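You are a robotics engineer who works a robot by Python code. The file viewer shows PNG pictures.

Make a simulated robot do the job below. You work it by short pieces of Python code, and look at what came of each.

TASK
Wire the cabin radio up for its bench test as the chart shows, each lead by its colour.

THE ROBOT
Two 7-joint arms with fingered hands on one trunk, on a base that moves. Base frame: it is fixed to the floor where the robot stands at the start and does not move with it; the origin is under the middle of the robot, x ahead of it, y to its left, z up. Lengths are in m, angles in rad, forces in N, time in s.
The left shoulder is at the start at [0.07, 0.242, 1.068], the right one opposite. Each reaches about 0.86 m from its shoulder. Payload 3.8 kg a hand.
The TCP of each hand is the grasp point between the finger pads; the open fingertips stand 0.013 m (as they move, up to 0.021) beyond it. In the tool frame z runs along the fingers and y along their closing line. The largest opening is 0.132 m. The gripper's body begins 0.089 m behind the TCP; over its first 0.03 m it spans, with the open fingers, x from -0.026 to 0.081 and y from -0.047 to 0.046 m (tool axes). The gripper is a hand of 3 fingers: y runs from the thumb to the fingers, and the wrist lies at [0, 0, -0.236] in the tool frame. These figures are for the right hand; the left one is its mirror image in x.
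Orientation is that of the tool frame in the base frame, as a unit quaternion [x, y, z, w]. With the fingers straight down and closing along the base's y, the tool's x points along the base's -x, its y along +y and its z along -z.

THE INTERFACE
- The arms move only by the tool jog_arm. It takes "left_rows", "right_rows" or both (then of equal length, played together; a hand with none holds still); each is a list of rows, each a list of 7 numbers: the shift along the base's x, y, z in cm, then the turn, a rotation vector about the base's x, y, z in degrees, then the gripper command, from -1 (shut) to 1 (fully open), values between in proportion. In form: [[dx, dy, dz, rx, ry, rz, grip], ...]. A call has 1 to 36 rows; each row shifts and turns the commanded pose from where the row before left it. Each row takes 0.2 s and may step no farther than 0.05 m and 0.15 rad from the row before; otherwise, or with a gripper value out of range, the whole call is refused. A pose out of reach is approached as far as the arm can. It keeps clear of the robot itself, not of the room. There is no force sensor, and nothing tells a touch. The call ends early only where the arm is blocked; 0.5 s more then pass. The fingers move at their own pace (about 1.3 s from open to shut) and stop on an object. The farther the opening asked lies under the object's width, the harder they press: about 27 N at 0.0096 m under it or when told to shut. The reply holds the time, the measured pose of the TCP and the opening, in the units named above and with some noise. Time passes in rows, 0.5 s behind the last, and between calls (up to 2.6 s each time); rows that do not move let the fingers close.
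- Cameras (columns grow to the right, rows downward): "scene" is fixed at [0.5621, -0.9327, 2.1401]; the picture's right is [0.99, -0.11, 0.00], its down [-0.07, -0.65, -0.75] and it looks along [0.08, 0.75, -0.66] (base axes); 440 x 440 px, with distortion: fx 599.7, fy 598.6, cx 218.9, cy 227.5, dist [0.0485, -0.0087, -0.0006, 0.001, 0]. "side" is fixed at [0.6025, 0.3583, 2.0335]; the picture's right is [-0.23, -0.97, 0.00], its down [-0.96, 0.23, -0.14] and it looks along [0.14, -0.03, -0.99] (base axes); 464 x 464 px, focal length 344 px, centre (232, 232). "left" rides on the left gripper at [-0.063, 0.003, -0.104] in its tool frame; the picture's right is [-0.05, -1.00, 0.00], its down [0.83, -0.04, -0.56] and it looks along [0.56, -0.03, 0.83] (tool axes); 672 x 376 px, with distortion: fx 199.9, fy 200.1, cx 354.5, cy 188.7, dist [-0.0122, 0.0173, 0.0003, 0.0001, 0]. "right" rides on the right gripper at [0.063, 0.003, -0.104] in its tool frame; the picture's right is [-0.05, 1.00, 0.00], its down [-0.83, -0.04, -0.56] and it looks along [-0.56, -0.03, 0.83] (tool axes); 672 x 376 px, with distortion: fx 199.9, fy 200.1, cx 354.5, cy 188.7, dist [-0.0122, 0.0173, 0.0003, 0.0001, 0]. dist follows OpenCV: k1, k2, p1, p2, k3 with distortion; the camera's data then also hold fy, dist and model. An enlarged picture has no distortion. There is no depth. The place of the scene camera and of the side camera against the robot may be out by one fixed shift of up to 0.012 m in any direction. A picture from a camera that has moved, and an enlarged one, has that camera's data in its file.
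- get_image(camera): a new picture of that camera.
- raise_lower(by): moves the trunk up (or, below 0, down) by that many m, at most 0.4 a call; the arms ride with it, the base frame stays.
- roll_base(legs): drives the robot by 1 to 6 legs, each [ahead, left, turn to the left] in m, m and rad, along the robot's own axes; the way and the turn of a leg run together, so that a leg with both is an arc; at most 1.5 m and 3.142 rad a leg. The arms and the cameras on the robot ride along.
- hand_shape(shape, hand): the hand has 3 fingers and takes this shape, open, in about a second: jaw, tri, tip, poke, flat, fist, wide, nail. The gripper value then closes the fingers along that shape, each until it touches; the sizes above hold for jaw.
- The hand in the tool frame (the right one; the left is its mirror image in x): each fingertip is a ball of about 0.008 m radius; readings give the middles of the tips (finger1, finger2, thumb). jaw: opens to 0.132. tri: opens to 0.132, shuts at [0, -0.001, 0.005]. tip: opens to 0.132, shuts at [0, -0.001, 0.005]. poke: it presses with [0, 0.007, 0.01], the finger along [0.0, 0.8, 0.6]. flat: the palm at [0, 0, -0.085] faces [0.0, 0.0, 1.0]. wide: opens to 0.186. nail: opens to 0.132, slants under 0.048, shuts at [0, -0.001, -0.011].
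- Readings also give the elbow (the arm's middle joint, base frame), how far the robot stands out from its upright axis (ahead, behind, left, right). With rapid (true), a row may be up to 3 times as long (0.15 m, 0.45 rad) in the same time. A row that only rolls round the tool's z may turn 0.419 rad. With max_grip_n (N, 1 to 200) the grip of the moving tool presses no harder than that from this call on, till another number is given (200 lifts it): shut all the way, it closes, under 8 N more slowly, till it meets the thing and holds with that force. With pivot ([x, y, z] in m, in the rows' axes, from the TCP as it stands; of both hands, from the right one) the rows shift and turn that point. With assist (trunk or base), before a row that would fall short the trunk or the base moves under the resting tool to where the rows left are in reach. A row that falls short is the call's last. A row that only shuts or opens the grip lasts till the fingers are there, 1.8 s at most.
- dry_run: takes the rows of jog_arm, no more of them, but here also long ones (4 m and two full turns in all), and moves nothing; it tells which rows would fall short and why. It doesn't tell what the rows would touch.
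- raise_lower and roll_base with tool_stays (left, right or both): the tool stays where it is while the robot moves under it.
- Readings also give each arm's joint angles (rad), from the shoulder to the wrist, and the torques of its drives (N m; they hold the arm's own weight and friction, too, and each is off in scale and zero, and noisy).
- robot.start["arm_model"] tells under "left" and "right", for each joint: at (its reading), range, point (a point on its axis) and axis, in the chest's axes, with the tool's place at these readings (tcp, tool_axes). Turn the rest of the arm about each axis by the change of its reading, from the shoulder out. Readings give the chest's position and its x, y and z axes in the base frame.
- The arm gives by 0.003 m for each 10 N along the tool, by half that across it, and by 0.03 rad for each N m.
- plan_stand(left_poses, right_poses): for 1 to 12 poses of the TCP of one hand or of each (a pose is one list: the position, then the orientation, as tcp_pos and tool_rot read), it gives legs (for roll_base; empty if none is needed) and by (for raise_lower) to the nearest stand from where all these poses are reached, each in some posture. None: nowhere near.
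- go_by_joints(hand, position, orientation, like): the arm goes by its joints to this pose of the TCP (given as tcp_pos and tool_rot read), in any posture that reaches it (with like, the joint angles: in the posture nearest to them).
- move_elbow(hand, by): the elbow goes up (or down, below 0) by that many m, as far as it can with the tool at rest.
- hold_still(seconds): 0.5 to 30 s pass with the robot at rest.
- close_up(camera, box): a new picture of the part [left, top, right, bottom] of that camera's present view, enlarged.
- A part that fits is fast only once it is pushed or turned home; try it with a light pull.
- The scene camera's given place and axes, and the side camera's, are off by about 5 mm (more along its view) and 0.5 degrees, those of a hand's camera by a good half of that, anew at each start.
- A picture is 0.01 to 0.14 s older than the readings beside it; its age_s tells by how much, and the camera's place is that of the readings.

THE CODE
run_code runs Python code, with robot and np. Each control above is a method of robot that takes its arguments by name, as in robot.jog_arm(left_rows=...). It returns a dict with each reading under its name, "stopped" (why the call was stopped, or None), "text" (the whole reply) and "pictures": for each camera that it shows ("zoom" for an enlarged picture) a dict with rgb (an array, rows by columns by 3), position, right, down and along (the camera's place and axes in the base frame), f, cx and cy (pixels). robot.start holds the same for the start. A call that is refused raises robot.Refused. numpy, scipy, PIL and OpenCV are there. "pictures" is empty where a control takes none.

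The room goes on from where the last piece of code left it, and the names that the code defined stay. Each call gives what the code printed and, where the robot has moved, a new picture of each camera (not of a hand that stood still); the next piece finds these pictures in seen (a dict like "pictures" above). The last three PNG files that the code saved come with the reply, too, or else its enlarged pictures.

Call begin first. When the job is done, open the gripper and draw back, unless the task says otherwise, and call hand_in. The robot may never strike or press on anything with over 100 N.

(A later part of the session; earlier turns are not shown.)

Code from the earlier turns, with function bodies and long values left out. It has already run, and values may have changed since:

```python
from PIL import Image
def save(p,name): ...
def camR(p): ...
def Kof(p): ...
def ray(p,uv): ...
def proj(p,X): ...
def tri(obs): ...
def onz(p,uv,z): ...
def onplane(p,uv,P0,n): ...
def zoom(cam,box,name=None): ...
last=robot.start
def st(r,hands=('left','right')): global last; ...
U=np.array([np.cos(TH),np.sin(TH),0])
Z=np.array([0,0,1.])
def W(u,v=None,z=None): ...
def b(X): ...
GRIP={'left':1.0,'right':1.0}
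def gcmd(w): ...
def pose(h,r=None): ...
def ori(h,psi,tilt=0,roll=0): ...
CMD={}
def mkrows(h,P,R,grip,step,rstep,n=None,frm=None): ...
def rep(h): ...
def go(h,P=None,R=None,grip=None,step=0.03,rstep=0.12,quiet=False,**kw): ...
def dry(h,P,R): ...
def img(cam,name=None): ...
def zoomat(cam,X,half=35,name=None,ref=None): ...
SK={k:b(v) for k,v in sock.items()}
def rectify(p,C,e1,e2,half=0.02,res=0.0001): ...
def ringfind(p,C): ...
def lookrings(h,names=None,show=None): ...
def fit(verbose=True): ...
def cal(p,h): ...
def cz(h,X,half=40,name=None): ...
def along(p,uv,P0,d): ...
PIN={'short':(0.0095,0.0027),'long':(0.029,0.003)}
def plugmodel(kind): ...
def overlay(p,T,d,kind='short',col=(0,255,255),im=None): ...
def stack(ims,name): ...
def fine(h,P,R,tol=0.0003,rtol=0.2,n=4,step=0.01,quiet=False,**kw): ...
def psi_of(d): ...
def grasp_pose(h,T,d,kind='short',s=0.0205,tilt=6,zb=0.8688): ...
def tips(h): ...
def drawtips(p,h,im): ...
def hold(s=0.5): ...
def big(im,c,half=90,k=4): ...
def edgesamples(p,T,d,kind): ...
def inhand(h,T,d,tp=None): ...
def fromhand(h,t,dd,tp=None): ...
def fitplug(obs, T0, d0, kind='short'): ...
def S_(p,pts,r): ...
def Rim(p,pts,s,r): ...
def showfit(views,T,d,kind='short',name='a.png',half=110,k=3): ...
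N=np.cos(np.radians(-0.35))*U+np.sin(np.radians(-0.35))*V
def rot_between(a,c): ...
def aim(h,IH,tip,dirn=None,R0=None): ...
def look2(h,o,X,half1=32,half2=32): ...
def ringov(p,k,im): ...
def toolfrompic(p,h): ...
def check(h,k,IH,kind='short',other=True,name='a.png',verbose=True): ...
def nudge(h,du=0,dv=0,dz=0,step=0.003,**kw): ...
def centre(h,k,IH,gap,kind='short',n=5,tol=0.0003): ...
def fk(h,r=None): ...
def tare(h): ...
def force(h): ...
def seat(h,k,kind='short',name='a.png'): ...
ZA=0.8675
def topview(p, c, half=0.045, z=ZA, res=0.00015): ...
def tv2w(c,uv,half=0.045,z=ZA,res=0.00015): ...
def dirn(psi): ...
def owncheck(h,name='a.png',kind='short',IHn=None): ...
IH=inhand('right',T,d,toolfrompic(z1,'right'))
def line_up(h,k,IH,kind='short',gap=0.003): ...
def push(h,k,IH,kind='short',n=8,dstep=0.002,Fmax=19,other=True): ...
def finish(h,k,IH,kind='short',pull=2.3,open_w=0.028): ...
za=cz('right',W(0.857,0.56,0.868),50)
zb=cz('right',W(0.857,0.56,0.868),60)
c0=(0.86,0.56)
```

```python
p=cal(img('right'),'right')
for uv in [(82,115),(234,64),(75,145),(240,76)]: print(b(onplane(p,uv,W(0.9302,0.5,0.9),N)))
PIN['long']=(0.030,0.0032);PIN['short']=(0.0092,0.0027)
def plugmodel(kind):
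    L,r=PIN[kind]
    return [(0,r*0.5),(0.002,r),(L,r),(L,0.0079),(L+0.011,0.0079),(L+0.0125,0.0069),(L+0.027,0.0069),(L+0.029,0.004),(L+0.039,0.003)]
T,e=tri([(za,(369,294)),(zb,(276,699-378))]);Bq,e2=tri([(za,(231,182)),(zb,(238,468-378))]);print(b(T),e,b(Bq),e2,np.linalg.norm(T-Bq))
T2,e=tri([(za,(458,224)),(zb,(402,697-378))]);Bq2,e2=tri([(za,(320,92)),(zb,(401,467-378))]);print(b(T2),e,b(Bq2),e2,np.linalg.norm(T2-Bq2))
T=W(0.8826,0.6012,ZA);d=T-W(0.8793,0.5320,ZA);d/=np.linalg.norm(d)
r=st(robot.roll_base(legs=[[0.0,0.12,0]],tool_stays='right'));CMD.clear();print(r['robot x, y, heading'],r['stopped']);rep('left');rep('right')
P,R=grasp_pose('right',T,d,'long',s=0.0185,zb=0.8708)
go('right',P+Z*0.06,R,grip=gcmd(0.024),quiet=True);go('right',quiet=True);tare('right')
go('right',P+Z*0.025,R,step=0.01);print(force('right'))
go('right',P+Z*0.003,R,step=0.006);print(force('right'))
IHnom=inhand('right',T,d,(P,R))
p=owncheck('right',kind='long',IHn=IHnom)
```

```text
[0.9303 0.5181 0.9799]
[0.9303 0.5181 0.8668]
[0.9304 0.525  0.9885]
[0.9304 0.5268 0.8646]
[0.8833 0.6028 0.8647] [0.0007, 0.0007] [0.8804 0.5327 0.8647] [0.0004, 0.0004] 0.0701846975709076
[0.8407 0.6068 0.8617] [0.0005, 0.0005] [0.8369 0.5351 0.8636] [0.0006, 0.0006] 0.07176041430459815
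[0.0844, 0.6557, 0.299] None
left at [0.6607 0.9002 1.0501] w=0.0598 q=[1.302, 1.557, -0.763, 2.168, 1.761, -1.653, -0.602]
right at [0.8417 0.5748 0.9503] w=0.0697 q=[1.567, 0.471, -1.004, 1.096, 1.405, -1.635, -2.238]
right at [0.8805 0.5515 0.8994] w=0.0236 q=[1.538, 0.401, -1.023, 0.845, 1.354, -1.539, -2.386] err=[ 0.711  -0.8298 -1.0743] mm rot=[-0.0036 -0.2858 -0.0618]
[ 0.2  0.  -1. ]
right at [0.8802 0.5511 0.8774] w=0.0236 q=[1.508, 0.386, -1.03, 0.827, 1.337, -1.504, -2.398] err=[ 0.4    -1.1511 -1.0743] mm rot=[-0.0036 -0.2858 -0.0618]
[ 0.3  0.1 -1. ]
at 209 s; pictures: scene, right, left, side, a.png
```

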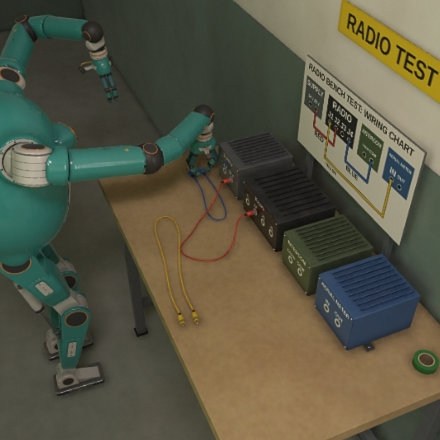

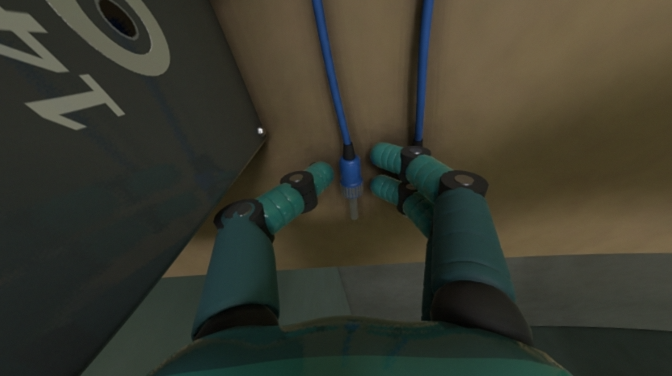

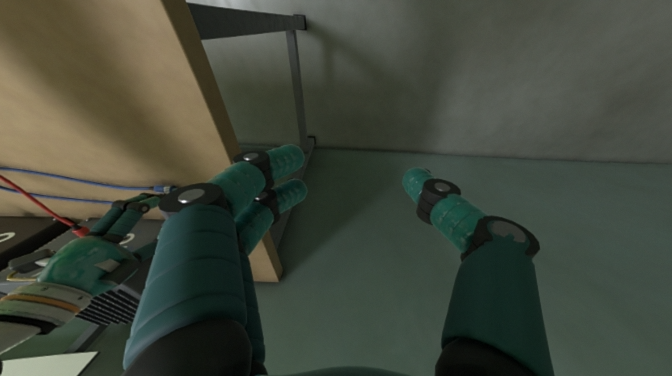

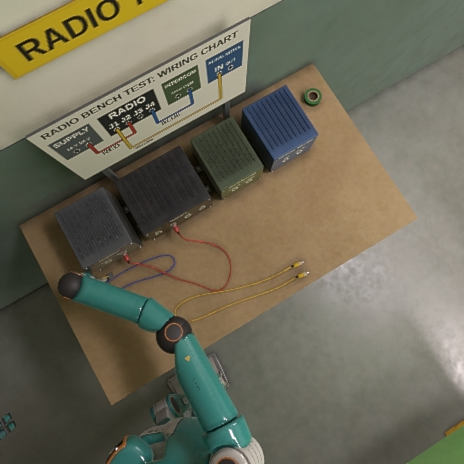

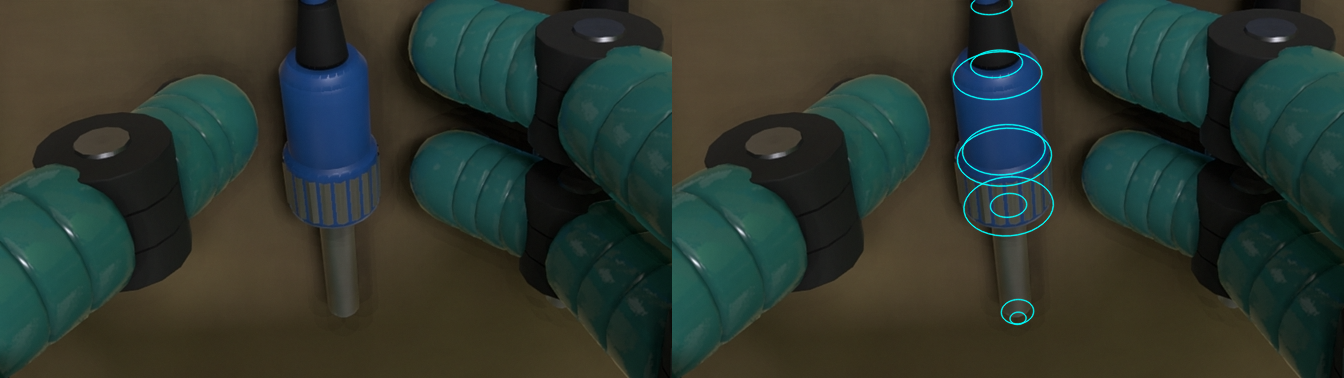

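```python
def grab(h,d,back=0.0,down=0.002,kind='short',lift=0.03,IHn=None,gn=15):
    go(h,CMD[h][0]-d*back-Z*down*0.5,quiet=True)
    go(h,CMD[h][0]-Z*down*0.5,quiet=True);print(force(h),b(pose(h)[0]))
    go(h,grip=-1,max_grip_n=gn,quiet=True);hold();print(force(h),last[h+'_fingertips'])
    p=owncheck(h,'a.png',kind,IHn)
    go(h,CMD[h][0]+Z*lift,step=0.008);hold()
    p=owncheck(h,'b.png',kind,IHn)
grab('right',d,0.0015,0.002,'long',0.04,IHnom)
```

```text
[ 1.   0.1 -3.2] [0.8803 0.5503 0.8771]
[-0.3  0.  -2.3] [[0.0125, 0.0127, 0.0047], [-0.0124, 0.0139, 0.0043], [0.0001, -0.0121, 0.0039]]
right at [0.8812 0.5497 0.9159] w=0.008 q=[1.553, 0.412, -1.0, 0.855, 1.353, -1.569, -2.382] err=[ 1.4759 -1.1229 -0.5743] mm rot=[-0.0036 -0.2858 -0.0618]
at 213 s; pictures: scene, right, side, a.png, b.png
```

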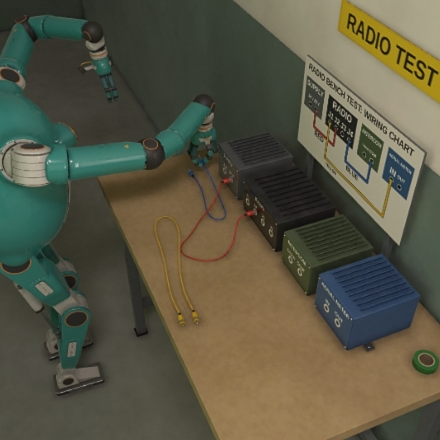

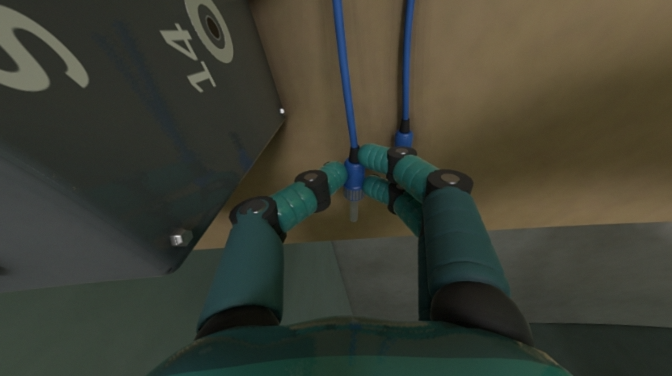

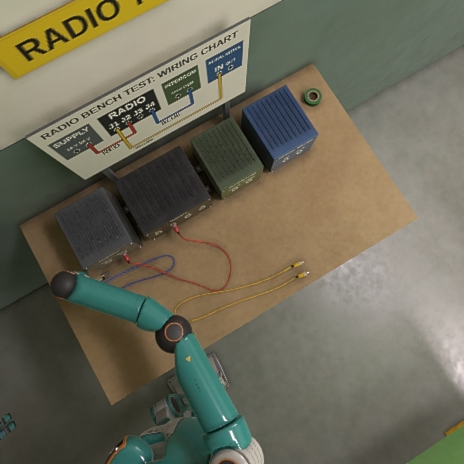

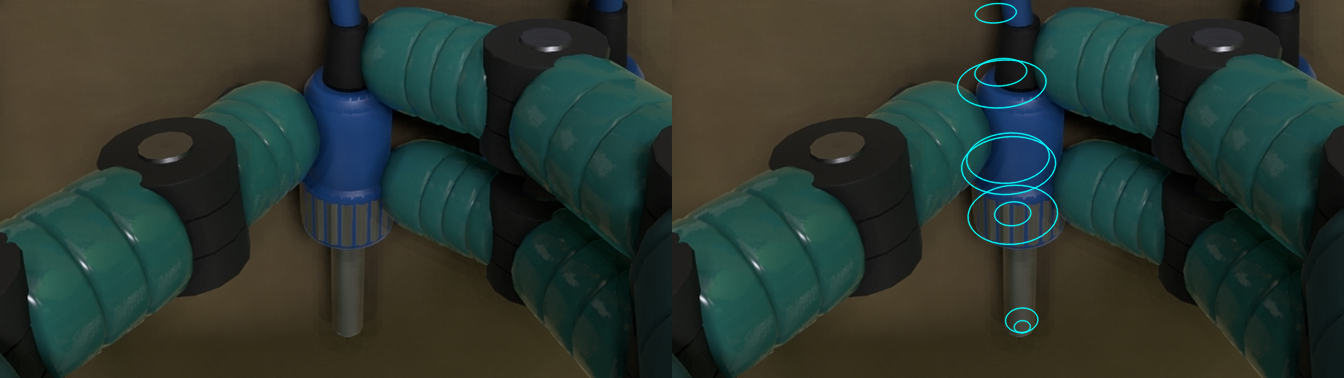

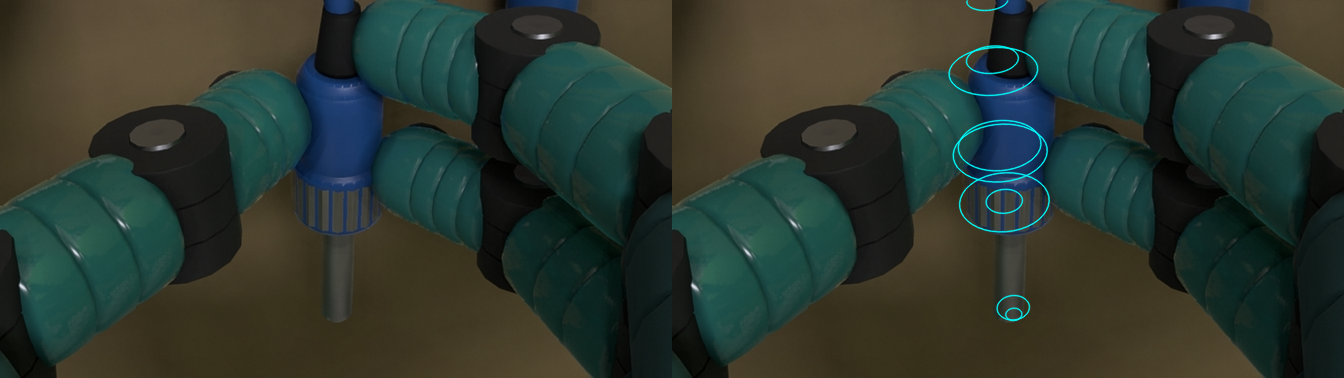

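```python
go('right',W(0.85,0.57,1.03),ori('right',85,6),step=0.015,quiet=True)
go('right',W(0.72,0.42,1.10),ori('right',45,6),step=0.015,rstep=0.06)
p=owncheck('right','b.png','long',IHnom)
zs=zoom('side',[60,220,200,360],'a.png')
```

```text
right at [0.7186 0.419  1.1007] w=0.008 q=[1.609, 1.127, -0.871, 1.869, 1.763, -1.799, -1.218] err=[-1.4415 -0.9812  0.7   ] mm rot=[ 0.1183 -0.1237  0.2339]
at 220 s; pictures: scene, right, side, b.png, a.png
```

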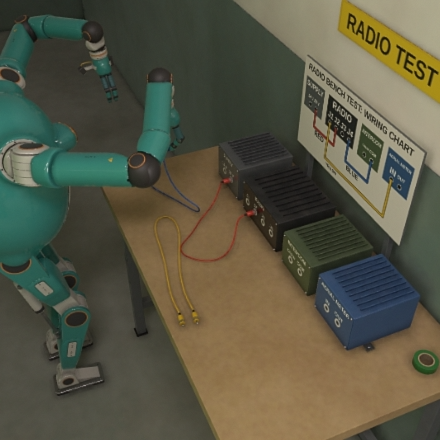

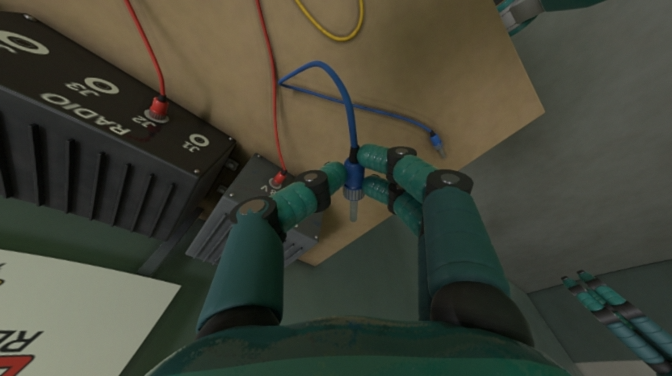

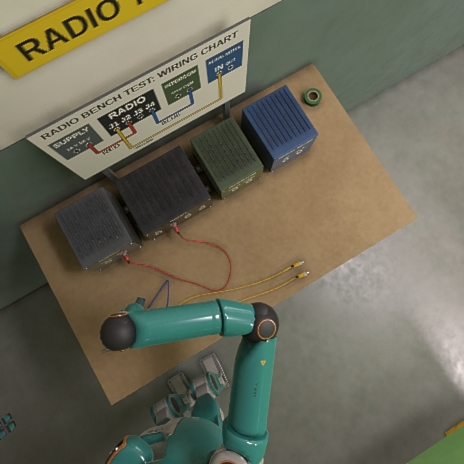

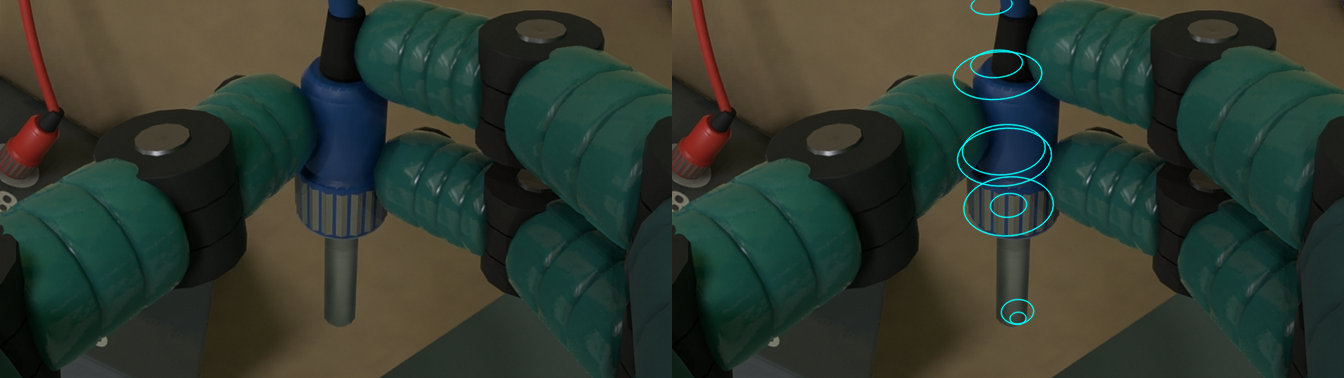

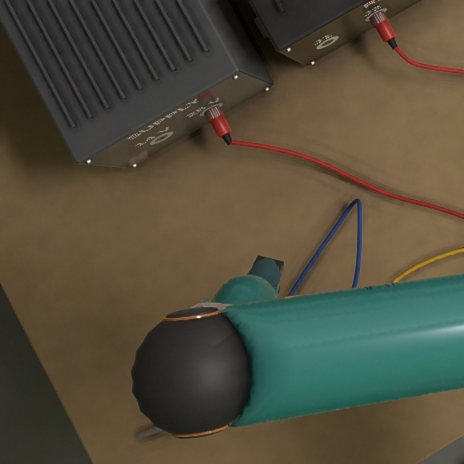

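```python
go('right',W(0.72,0.30,1.10),ori('right',45,6),step=0.015,rstep=0.06)
go('left',W(0.68,0.66,1.0),ori('left',30,6),grip=gcmd(0.07))
pl=cal(img('left'),'left')
```

```text
right at [0.72   0.3001 1.0981] w=0.008 q=[1.457, 1.41, -0.806, 1.84, 1.801, -1.772, -1.527] err=[-0.0384  0.0926 -1.9   ] mm rot=[ 0.1601 -0.2188 -0.1813]
left at [0.6791 0.6595 1.0002] w=0.0692 q=[1.625, 0.764, -1.101, 1.962, 1.55, -1.752, 0.48] err=[-0.9469 -0.4702  0.2   ] mm rot=[ 0.0699  0.3417 -0.0057]
at 224 s; pictures: scene, right, left, side
```

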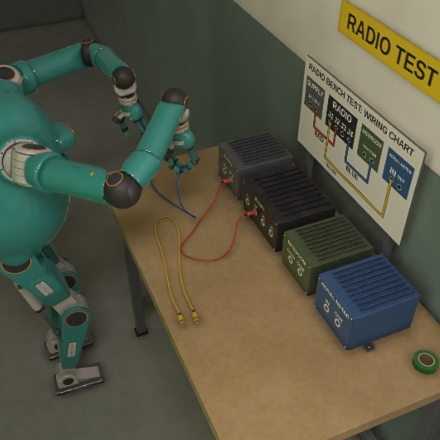

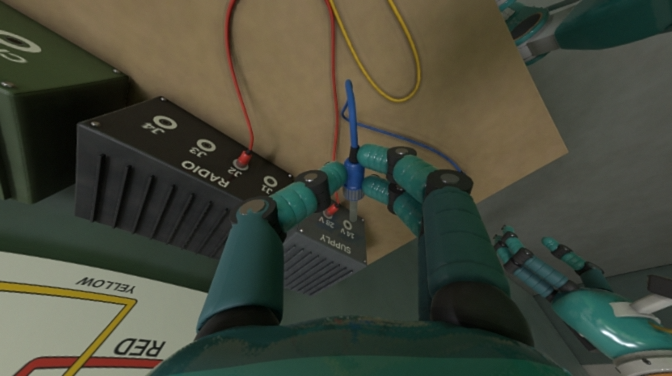

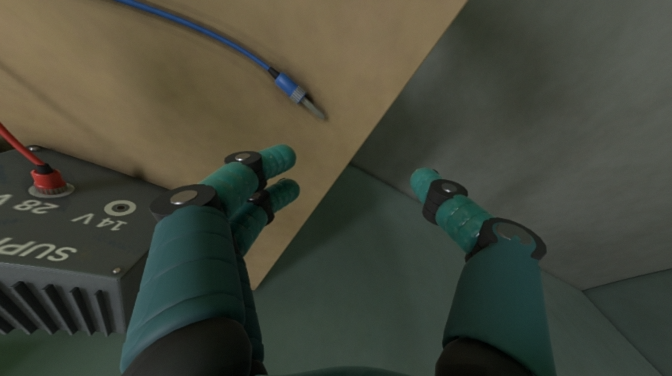

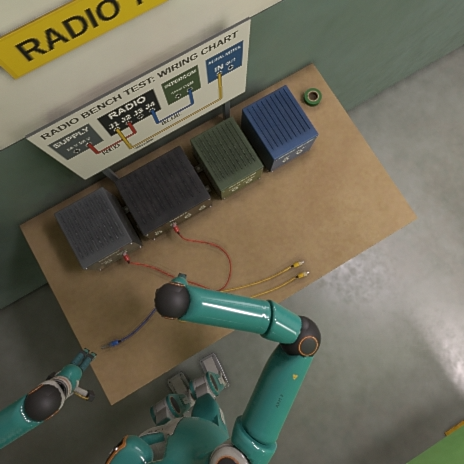

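```python
T=onz(pl,(325,118),0.8665);Bq=onz(pl,(269,68),0.8665);d=(T-Bq)/np.linalg.norm(T-Bq);print(b(T),b(Bq),psi_of(d),np.linalg.norm(T-Bq))
M=T-d*0.035
go('left',M+Z*0.075,ori('left',psi_of(d),6),grip=gcmd(0.05))
zb=cz('left',M,60)
c0=tuple(np.round(b(M)[:2],3));Image.fromarray(topview(zb,c0,0.06,z=0.8665,res=0.0002)).save('a.png');save(zb,'b.png');print(c0)
```

```text
[0.705  0.6365 0.8665] [0.6906 0.5669 0.8665] 78.30274758634185 0.07104006746986874
left at [0.6975 0.6013 0.9405] w=0.0487 q=[1.609, 0.525, -1.201, 1.686, 1.468, -1.73, 1.267] err=[-0.4392 -0.8923 -1.    ] mm rot=[ 0.3133  0.2058 -0.2667]
(np.float64(0.698), np.float64(0.602))
at 226 s; pictures: scene, left, side, a.png, b.png
```

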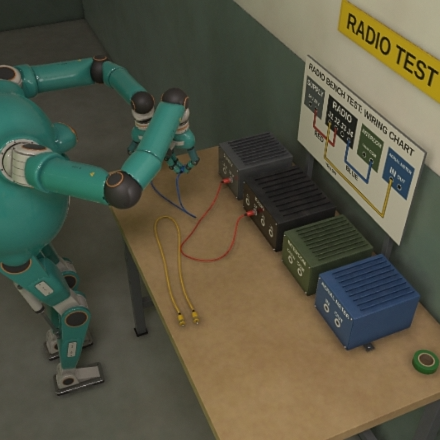

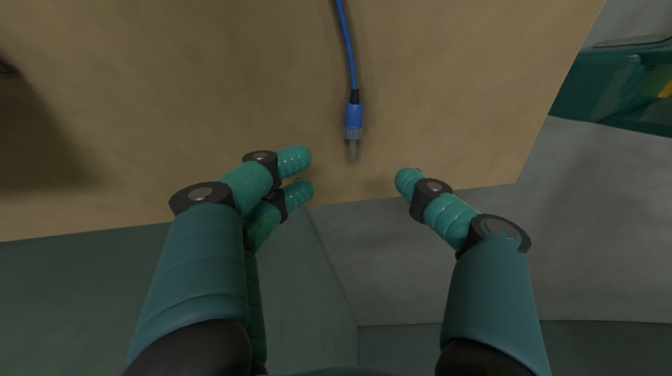

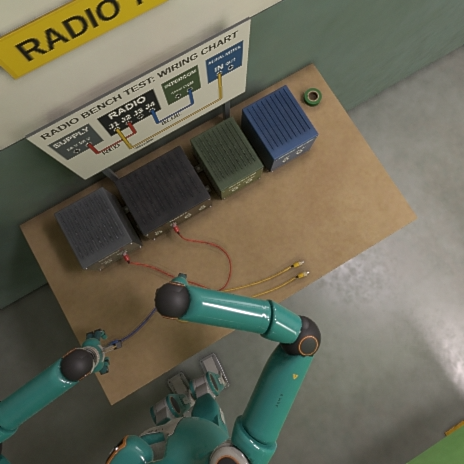

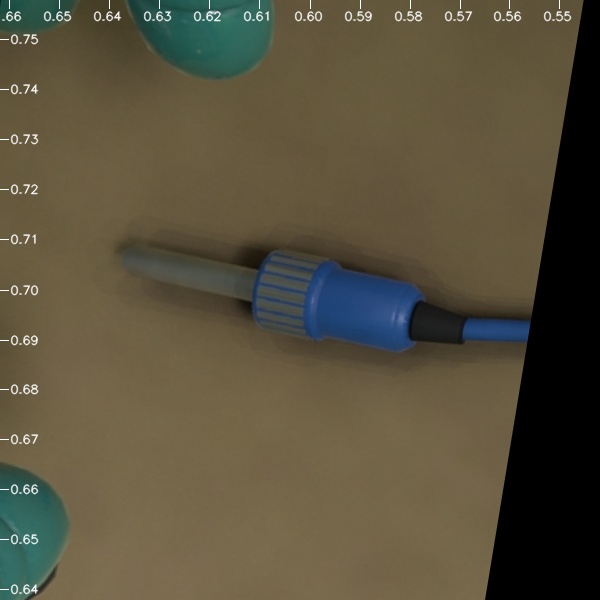

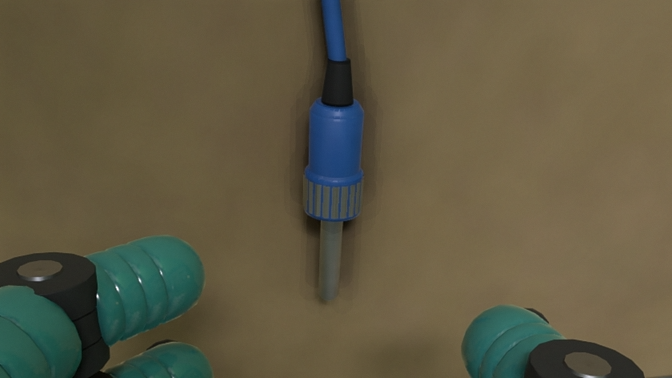

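```python
T=tv2w(c0,(120,256),0.06,0.8665,0.0002);Bq=tv2w(c0,(464,331),0.06,0.8665,0.0002);d=(T-Bq)/np.linalg.norm(T-Bq);print(b(T),psi_of(d),np.linalg.norm(T-Bq))
P,R=grasp_pose('left',T,d,'long',s=0.0195,zb=0.8708)
go('left',P+Z*0.025,R,grip=gcmd(0.026),quiet=True);go('left',quiet=True);tare('left')
go('left',P+Z*0.002,R,step=0.006);print(force('left'))
IHnomL=inhand('left',T,d,(P,R))
p=owncheck('left',kind='long',IHn=IHnomL)
```

```text
[0.7067 0.6379 0.8665] 77.700656601201 0.07041619131989466
left at [0.6965 0.5885 0.8758] w=0.0255 q=[1.527, 0.452, -1.274, 1.625, 1.358, -1.646, 1.257] err=[-0.0392 -0.4539 -1.6743] mm rot=[0.0581 0.2017 0.0854]
[ 0.1 -0.3 -1.3]
at 229 s; pictures: scene, left, side, a.png
```

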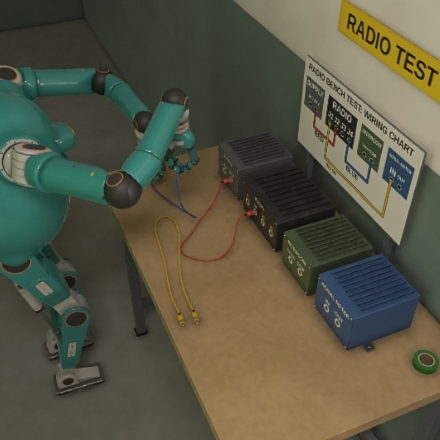

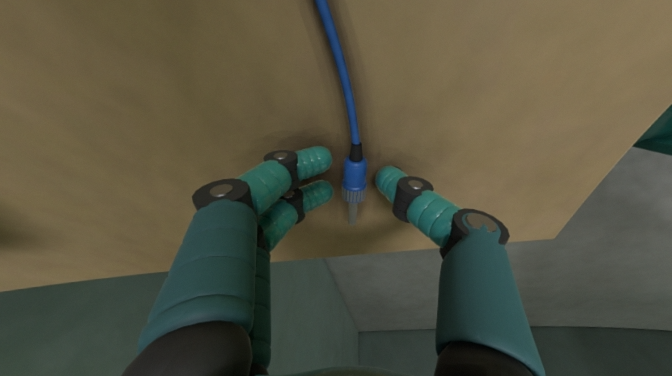

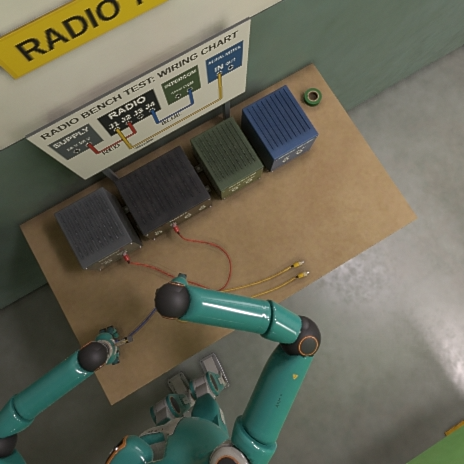

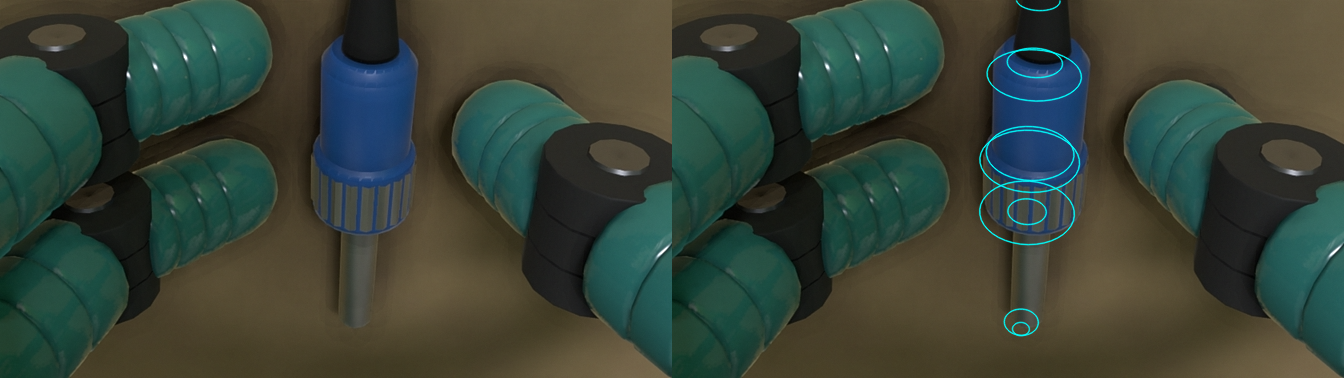

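```python
grab('left',d,0.0007,0.0015,'long',0.04,IHnomL)
```

```text
[ 0.3 -0.2 -1.4] [0.6969 0.587  0.8767]
[-0.2  0.6 -1.2] [[-0.0123, 0.0151, 0.0045], [0.0124, 0.0145, 0.0064], [-0.0001, -0.0121, 0.0039]]
left at [0.6963 0.5875 0.9152] w=0.009 q=[1.592, 0.475, -1.239, 1.644, 1.429, -1.689, 1.271] err=[-0.0954 -0.7537 -0.7743] mm rot=[0.1133 0.0945 0.2426]
at 233 s; pictures: scene, left, side, a.png, b.png
```

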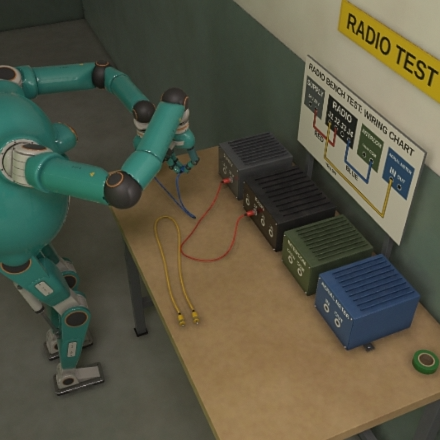

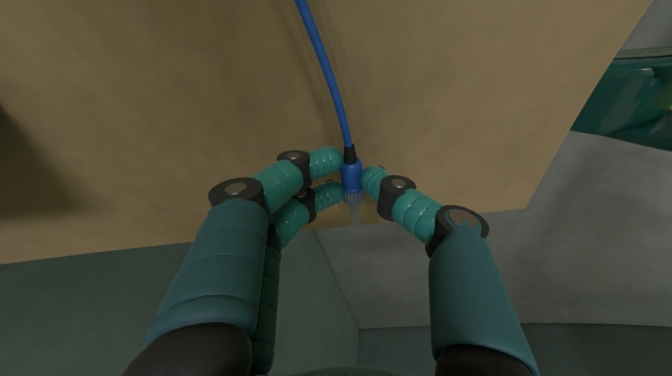

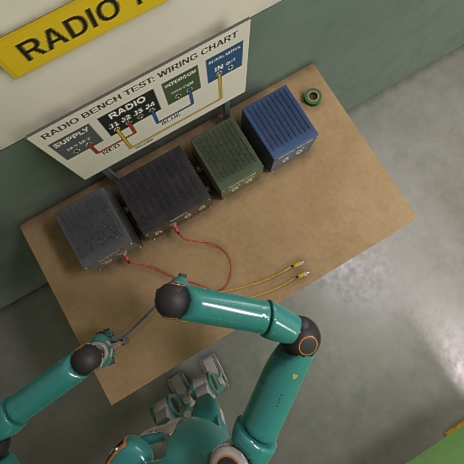

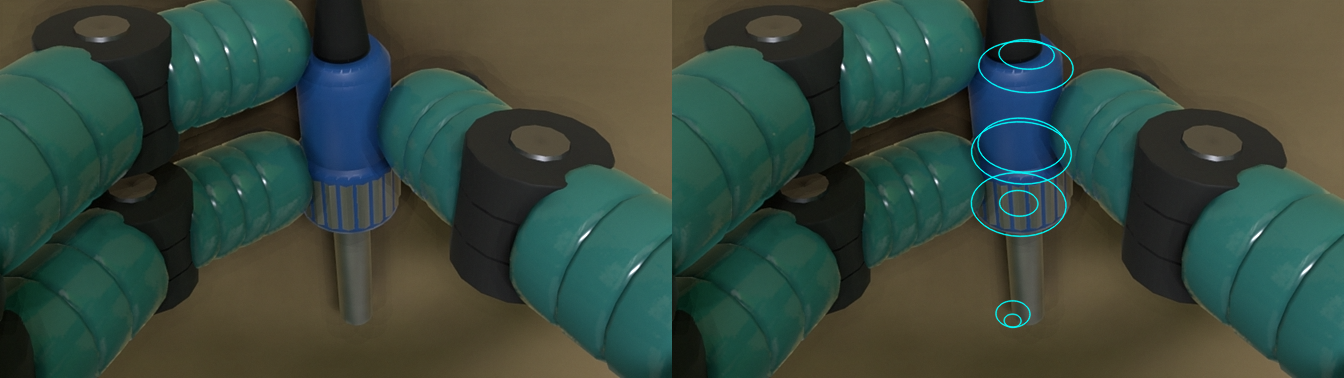

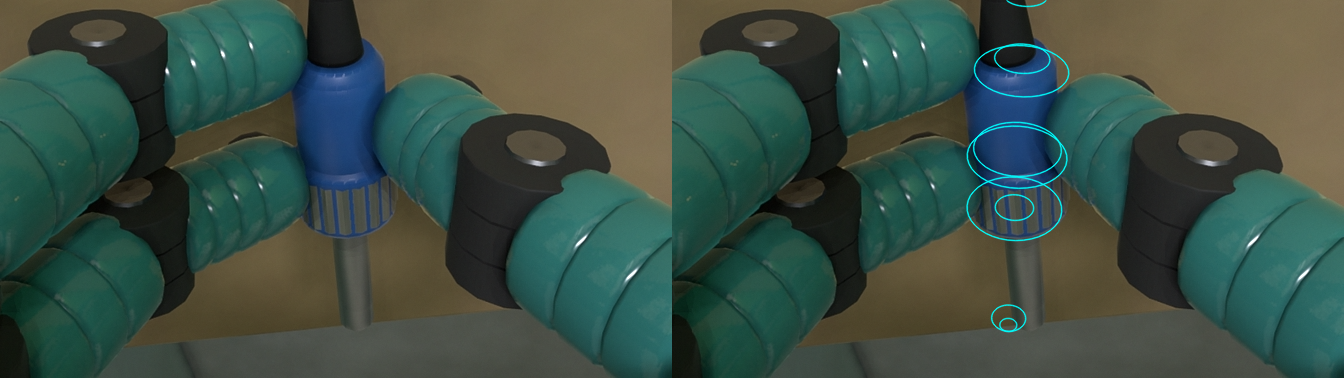

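```python
def go2(PL,RL,PR,RR,step=0.02,rstep=0.07):
    n=max(len(mkrows('left',PL,RL,0,step,rstep)),len(mkrows('right',PR,RR,0,step,rstep)))
    l=[[float(x) for x in r] for r in mkrows('left',PL,RL,GRIP['left'],step,rstep,n)];rr=[[float(x) for x in r] for r in mkrows('right',PR,RR,GRIP['right'],step,rstep,n)]
    for i in range(0,n,36):
        r=st(robot.jog_arm(left_rows=l[i:i+36],right_rows=rr[i:i+36]))
        if r['stopped']: break
    CMD['left']=(PL,RL);CMD['right']=(PR,RR);rep('left');rep('right')
    if r['stopped'] or max(np.linalg.norm(pose('left')[0]-PL),np.linalg.norm(pose('right')[0]-PR))>0.01:
        CMD.clear();raise RuntimeError('short')
go2(W(0.71,0.66,1.05),ori('left',40,6),W(0.72,0.36,1.13),ori('right',25,6))
go2(W(0.74,0.73,1.16),ori('left',0,6),W(0.74,0.43,1.16),ori('right',0,6))
```

```text
left at [0.7088 0.6593 1.0484] w=0.009 q=[1.765, 0.775, -1.115, 1.808, 1.653, -1.775, 0.545] err=[-1.2452 -0.7129 -1.6   ] mm rot=[-0.1442  0.0774 -0.1632]
right at [0.7193 0.3595 1.1291] w=0.008 q=[1.672, 1.293, -0.916, 1.848, 1.826, -1.812, -1.014] err=[-0.6923 -0.4594 -0.9   ] mm rot=[ 0.0067 -0.1442  0.1408]
left at [0.7394 0.732  1.1583] w=0.009 q=[1.963, 1.014, -1.157, 1.674, 1.855, -1.785, -0.428] err=[-0.5522  2.0241 -1.7   ] mm rot=[-0.0009 -0.0315  0.0097]
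right at [0.7397 0.4293 1.1591] w=0.008 q=[1.918, 1.093, -1.117, 1.696, 1.845, -1.813, -0.487] err=[-0.2616 -0.6731 -0.9   ] mm rot=[-0.0966  0.099   0.0047]
at 238 s; pictures: scene, right, left, side
```

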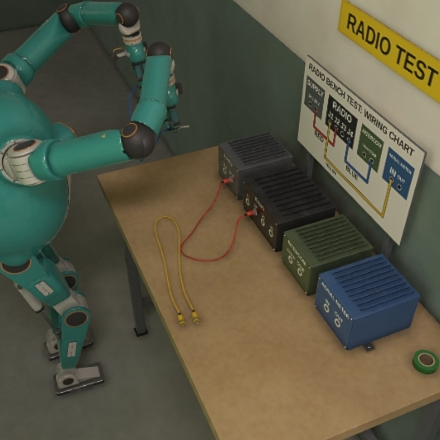

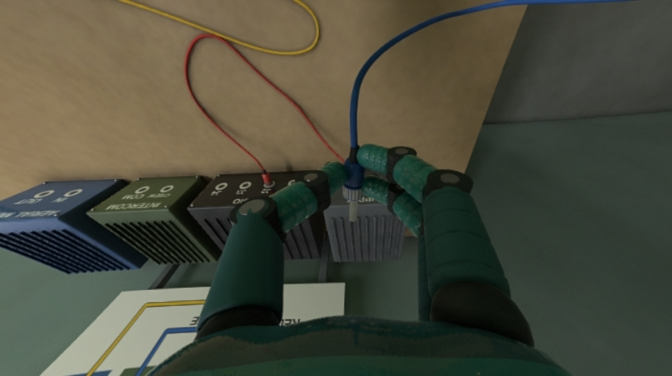

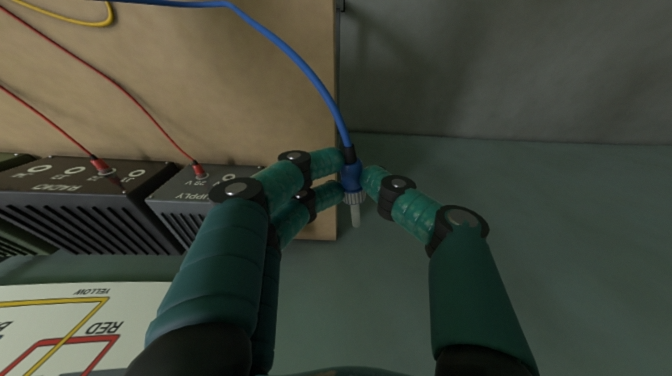

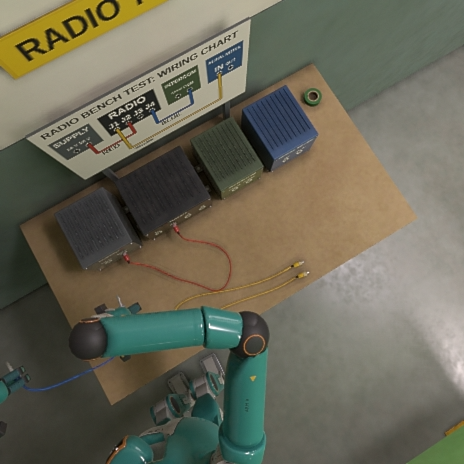

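```python
r=st(robot.roll_base(legs=[[0.0,-0.57,0]]));CMD.clear();print(r['robot x, y, heading'],b([r['robot x, y, heading'][0],r['robot x, y, heading'][1],0]),r['stopped']);rep('left');rep('right')
go2(W(0.82,0.125,1.03),ori('left',-5,6),W(0.82,-0.10,1.03),ori('right',5,6))
go2(W(0.84,0.125,0.93),ori('left',-5,6),W(0.84,-0.07,0.93),ori('right',5,6),step=0.012)
hold()
PL=pose('left')[0];PR=pose('right')[0]
vLL=cz('left',PL+U*0.018-Z*0.008,45);vRL=cz('right',PL+U*0.02-Z*0.008,45)
vRR=cz('right',PR+U*0.018-Z*0.008,45);vLR=cz('left',PR+U*0.02-Z*0.008,45)
stack([vLL['rgb'],vRL['rgb']],'a.png');stack([vRR['rgb'],vLR['rgb']],'b.png')
```

```text
[0.2528, 0.1101, 0.305] [0.2742 0.029  0.    ] None
left at [0.7405 0.1651 1.1597] w=0.009 q=[1.962, 1.014, -1.157, 1.674, 1.854, -1.785, -0.426]
right at [ 0.7392 -0.1373  1.1602] w=0.008 q=[1.916, 1.094, -1.115, 1.698, 1.845, -1.813, -0.489]
left at [0.8195 0.1246 1.0289] w=0.009 q=[1.787, 0.787, -1.272, 1.438, 1.634, -1.576, -0.625] err=[-0.4914 -0.3624 -1.1   ] mm rot=[ 0.0226 -0.1164 -0.198 ]
right at [ 0.8199 -0.0988  1.0298] w=0.008 q=[1.738, 0.881, -1.229, 1.487, 1.62, -1.592, -0.672] err=[-0.0705  1.1682 -0.2   ] mm rot=[ 0.2004 -0.0956 -0.0951]
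left at [0.8384 0.1249 0.9301] w=0.009 q=[1.648, 0.714, -1.346, 1.358, 1.522, -1.421, -0.668] err=[-1.6457 -0.1181  0.1   ] mm rot=[-0.0837 -0.0952 -0.3177]
right at [ 0.8407 -0.0696  0.9296] w=0.008 q=[1.621, 0.731, -1.309, 1.372, 1.501, -1.438, -0.674] err=[ 0.6745  0.3822 -0.4   ] mm rot=[ 0.0867 -0.0832 -0.1009]
at 248 s; pictures: scene, right, left, side, a.png, b.png
```

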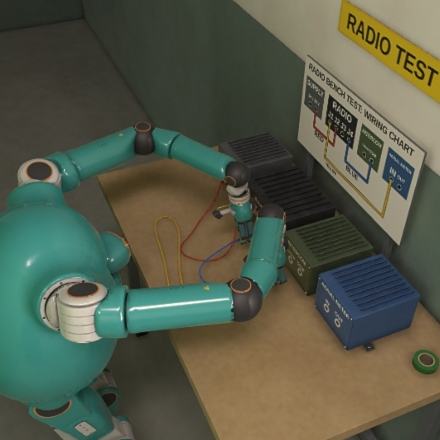

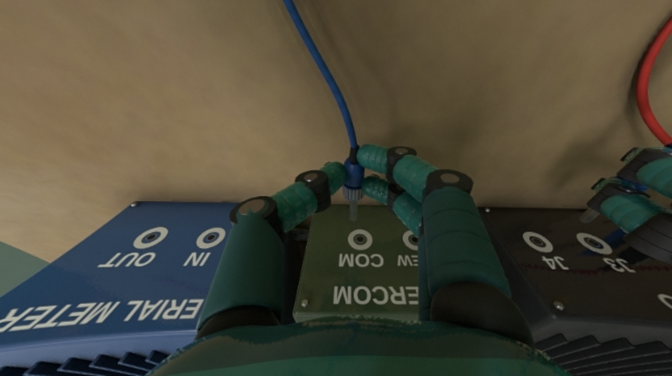

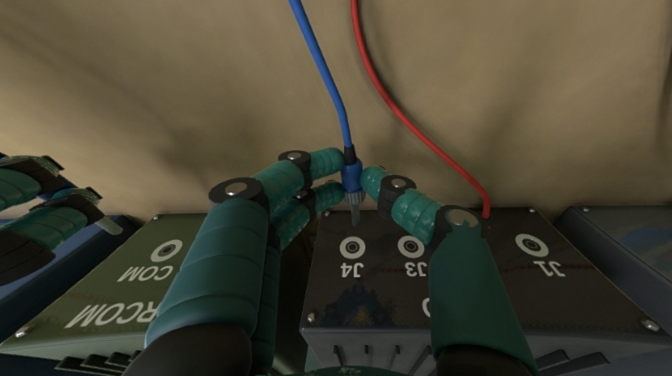

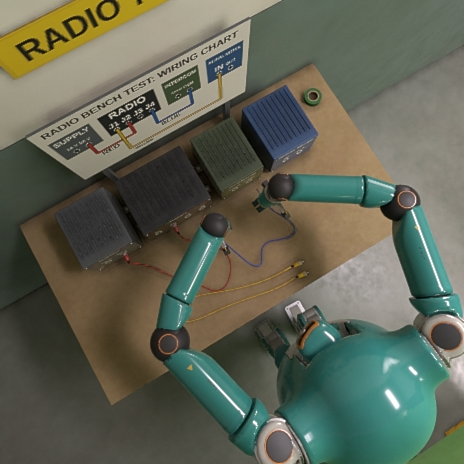

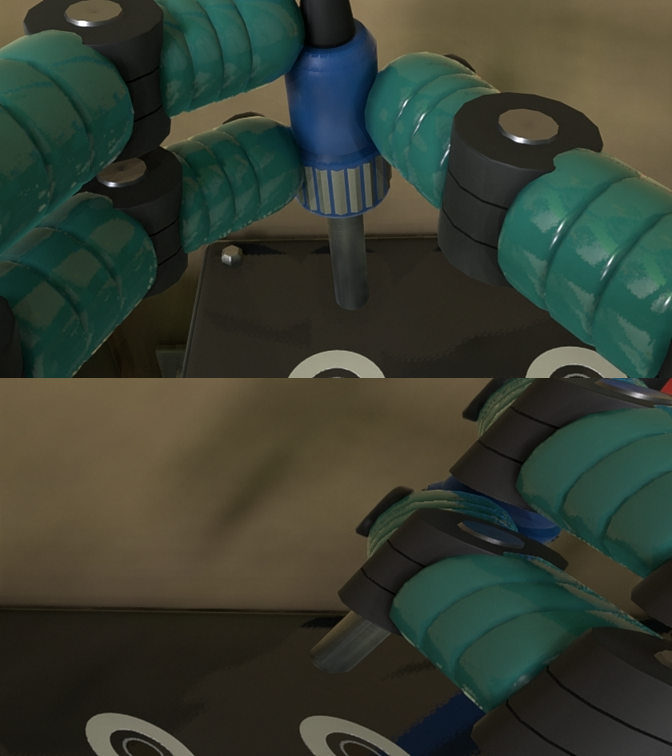

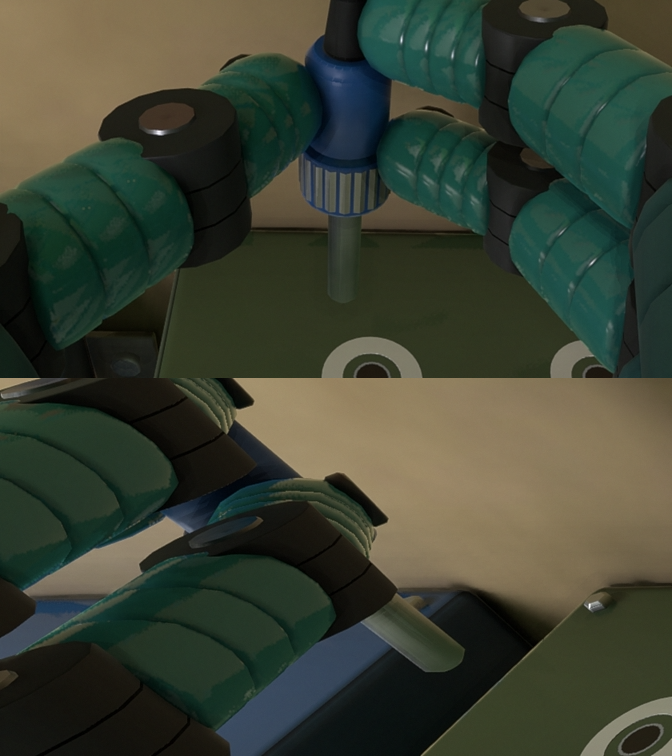

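```python
go('right',W(0.84,-0.07,0.93),ori('right',45,6),rstep=0.07,quiet=True);hold()
PR=pose('right')[0];vRR=cz('right',PR+dirn(45)*0.018-Z*0.008,42);vLR=cz('left',PR+dirn(45)*0.025-Z*0.008,45)
go('right',W(0.84,-0.07,0.93),ori('right',5,6),rstep=0.07,quiet=True)
go('left',W(0.84,0.125,0.93),ori('left',-45,6),rstep=0.07,quiet=True);hold()
PL=pose('left')[0];vLL=cz('left',PL+dirn(-45)*0.018-Z*0.008,42);vRL=cz('right',PL+dirn(-45)*0.025-Z*0.008,45)
go('left',W(0.84,0.125,0.93),ori('left',-5,6),rstep=0.07,quiet=True)
stack([vLL['rgb'],vRL['rgb']],'a.png');stack([vRR['rgb'],vLR['rgb']],'b.png')
```

```text
at 259 s; pictures: scene, side, a.png, b.png
```

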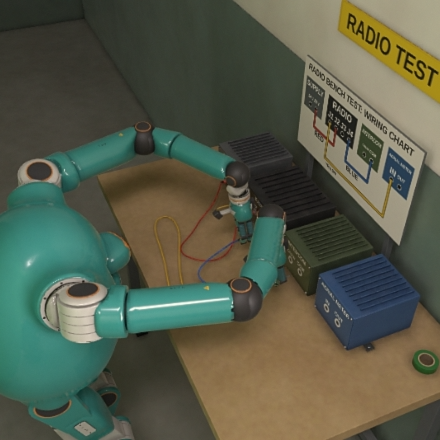

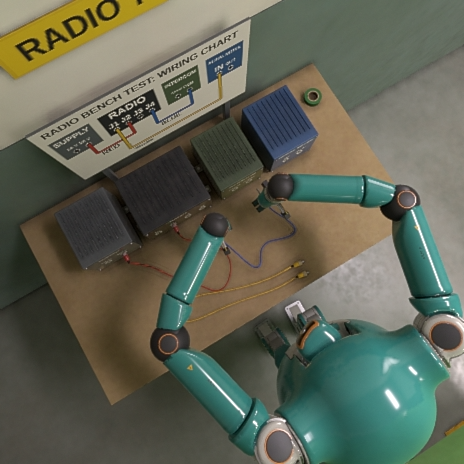

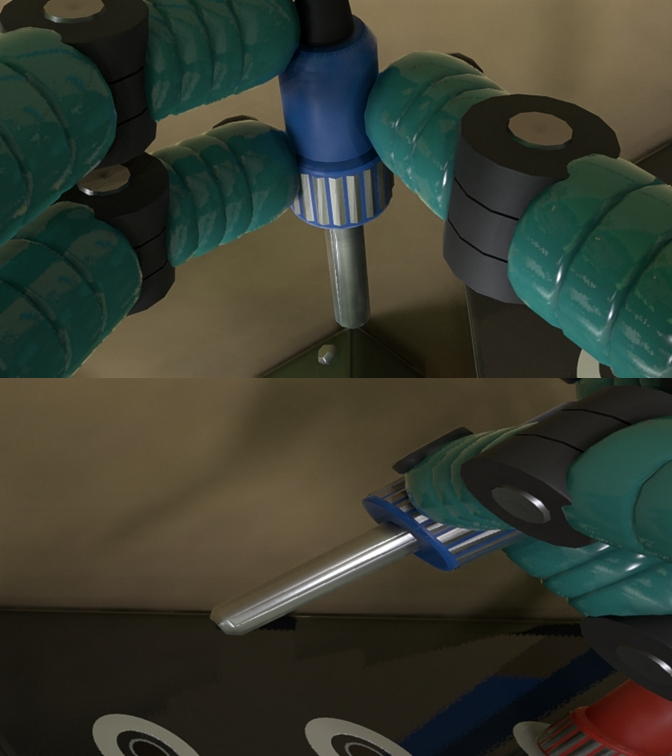

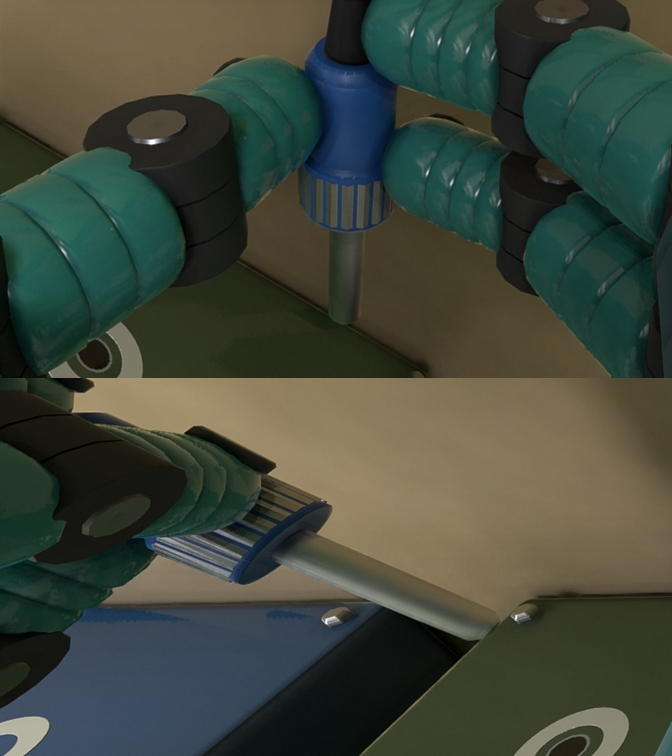

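```python
L=PIN['long'][0];rp=0.00315
obs=S_(vLL,[(327,240),(364,238),(333,310),(370,308)],rp)+Rim(vLL,[(340,227),(296,211),(388,211)],L,0.0078)+S_(vLL,[(280,75),(378,60)],0.0069)
obs+=[(vRL,(216,247),'pt',0,0)]+S_(vRL,[(228,222),(385,146),(246,255),(412,173)],rp)+Rim(vRL,[(364,122),(456,190)],L,0.0078)
T,d=fitplug(obs,PL+dirn(-45)*0.048-Z*0.007,dirn(-40),'long');showfit([vLL,vRL],T,d,'long','a.png')
IHL=inhand('left',T,d,toolfrompic(vLL,'left'));print(IHL)
obs=S_(vRR,[(329,240),(365,240),(329,305),(359,308)],rp)+Rim(vRR,[(347,231),(302,212),(392,215)],L,0.0078)+S_(vRR,[(305,68),(397,95)],0.0069)
obs+=[(vLR,(492,246),'pt',0,0)]+S_(vLR,[(310,155),(480,228),(290,187),(460,258)],rp)+Rim(vLR,[(331,127),(234,205)],L,0.0078)
T,d=fitplug(obs,PR+dirn(45)*0.048-Z*0.007,dirn(40),'long');showfit([vRR,vLR],T,d,'long','b.png')
IHR=inhand('right',T,d,toolfrompic(vRR,'right'));print(IHR)
```

```text
tip [0.8755 0.0947 0.9184] psi -38.2 pitch -1.8 res [-0.3  0.   0.1  0.2  1.1  0.6  1.6 -0.2  0.   0.1  0.3  0.6 -0.   0.6  0.2 -1.2  1.   1.1]
(array([ 0.0464, -0.0051,  0.0153]), array([ 0.9841, -0.1136,  0.1368]))
tip [ 0.8765 -0.034   0.9201] psi 40.5 pitch -1.7 res [-0.1  0.  -0.3 -0.4  0.1  0.6  0.4  0.  -0.1  0.1  0.6 -0.5 -0.2 -0.6 -0.6  0.   0.6  0.3]
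(array([-0.0488, -0.0022,  0.0154]), array([-0.9872, -0.0834,  0.1357]))
at 259 s; pictures: a.png, b.png
```

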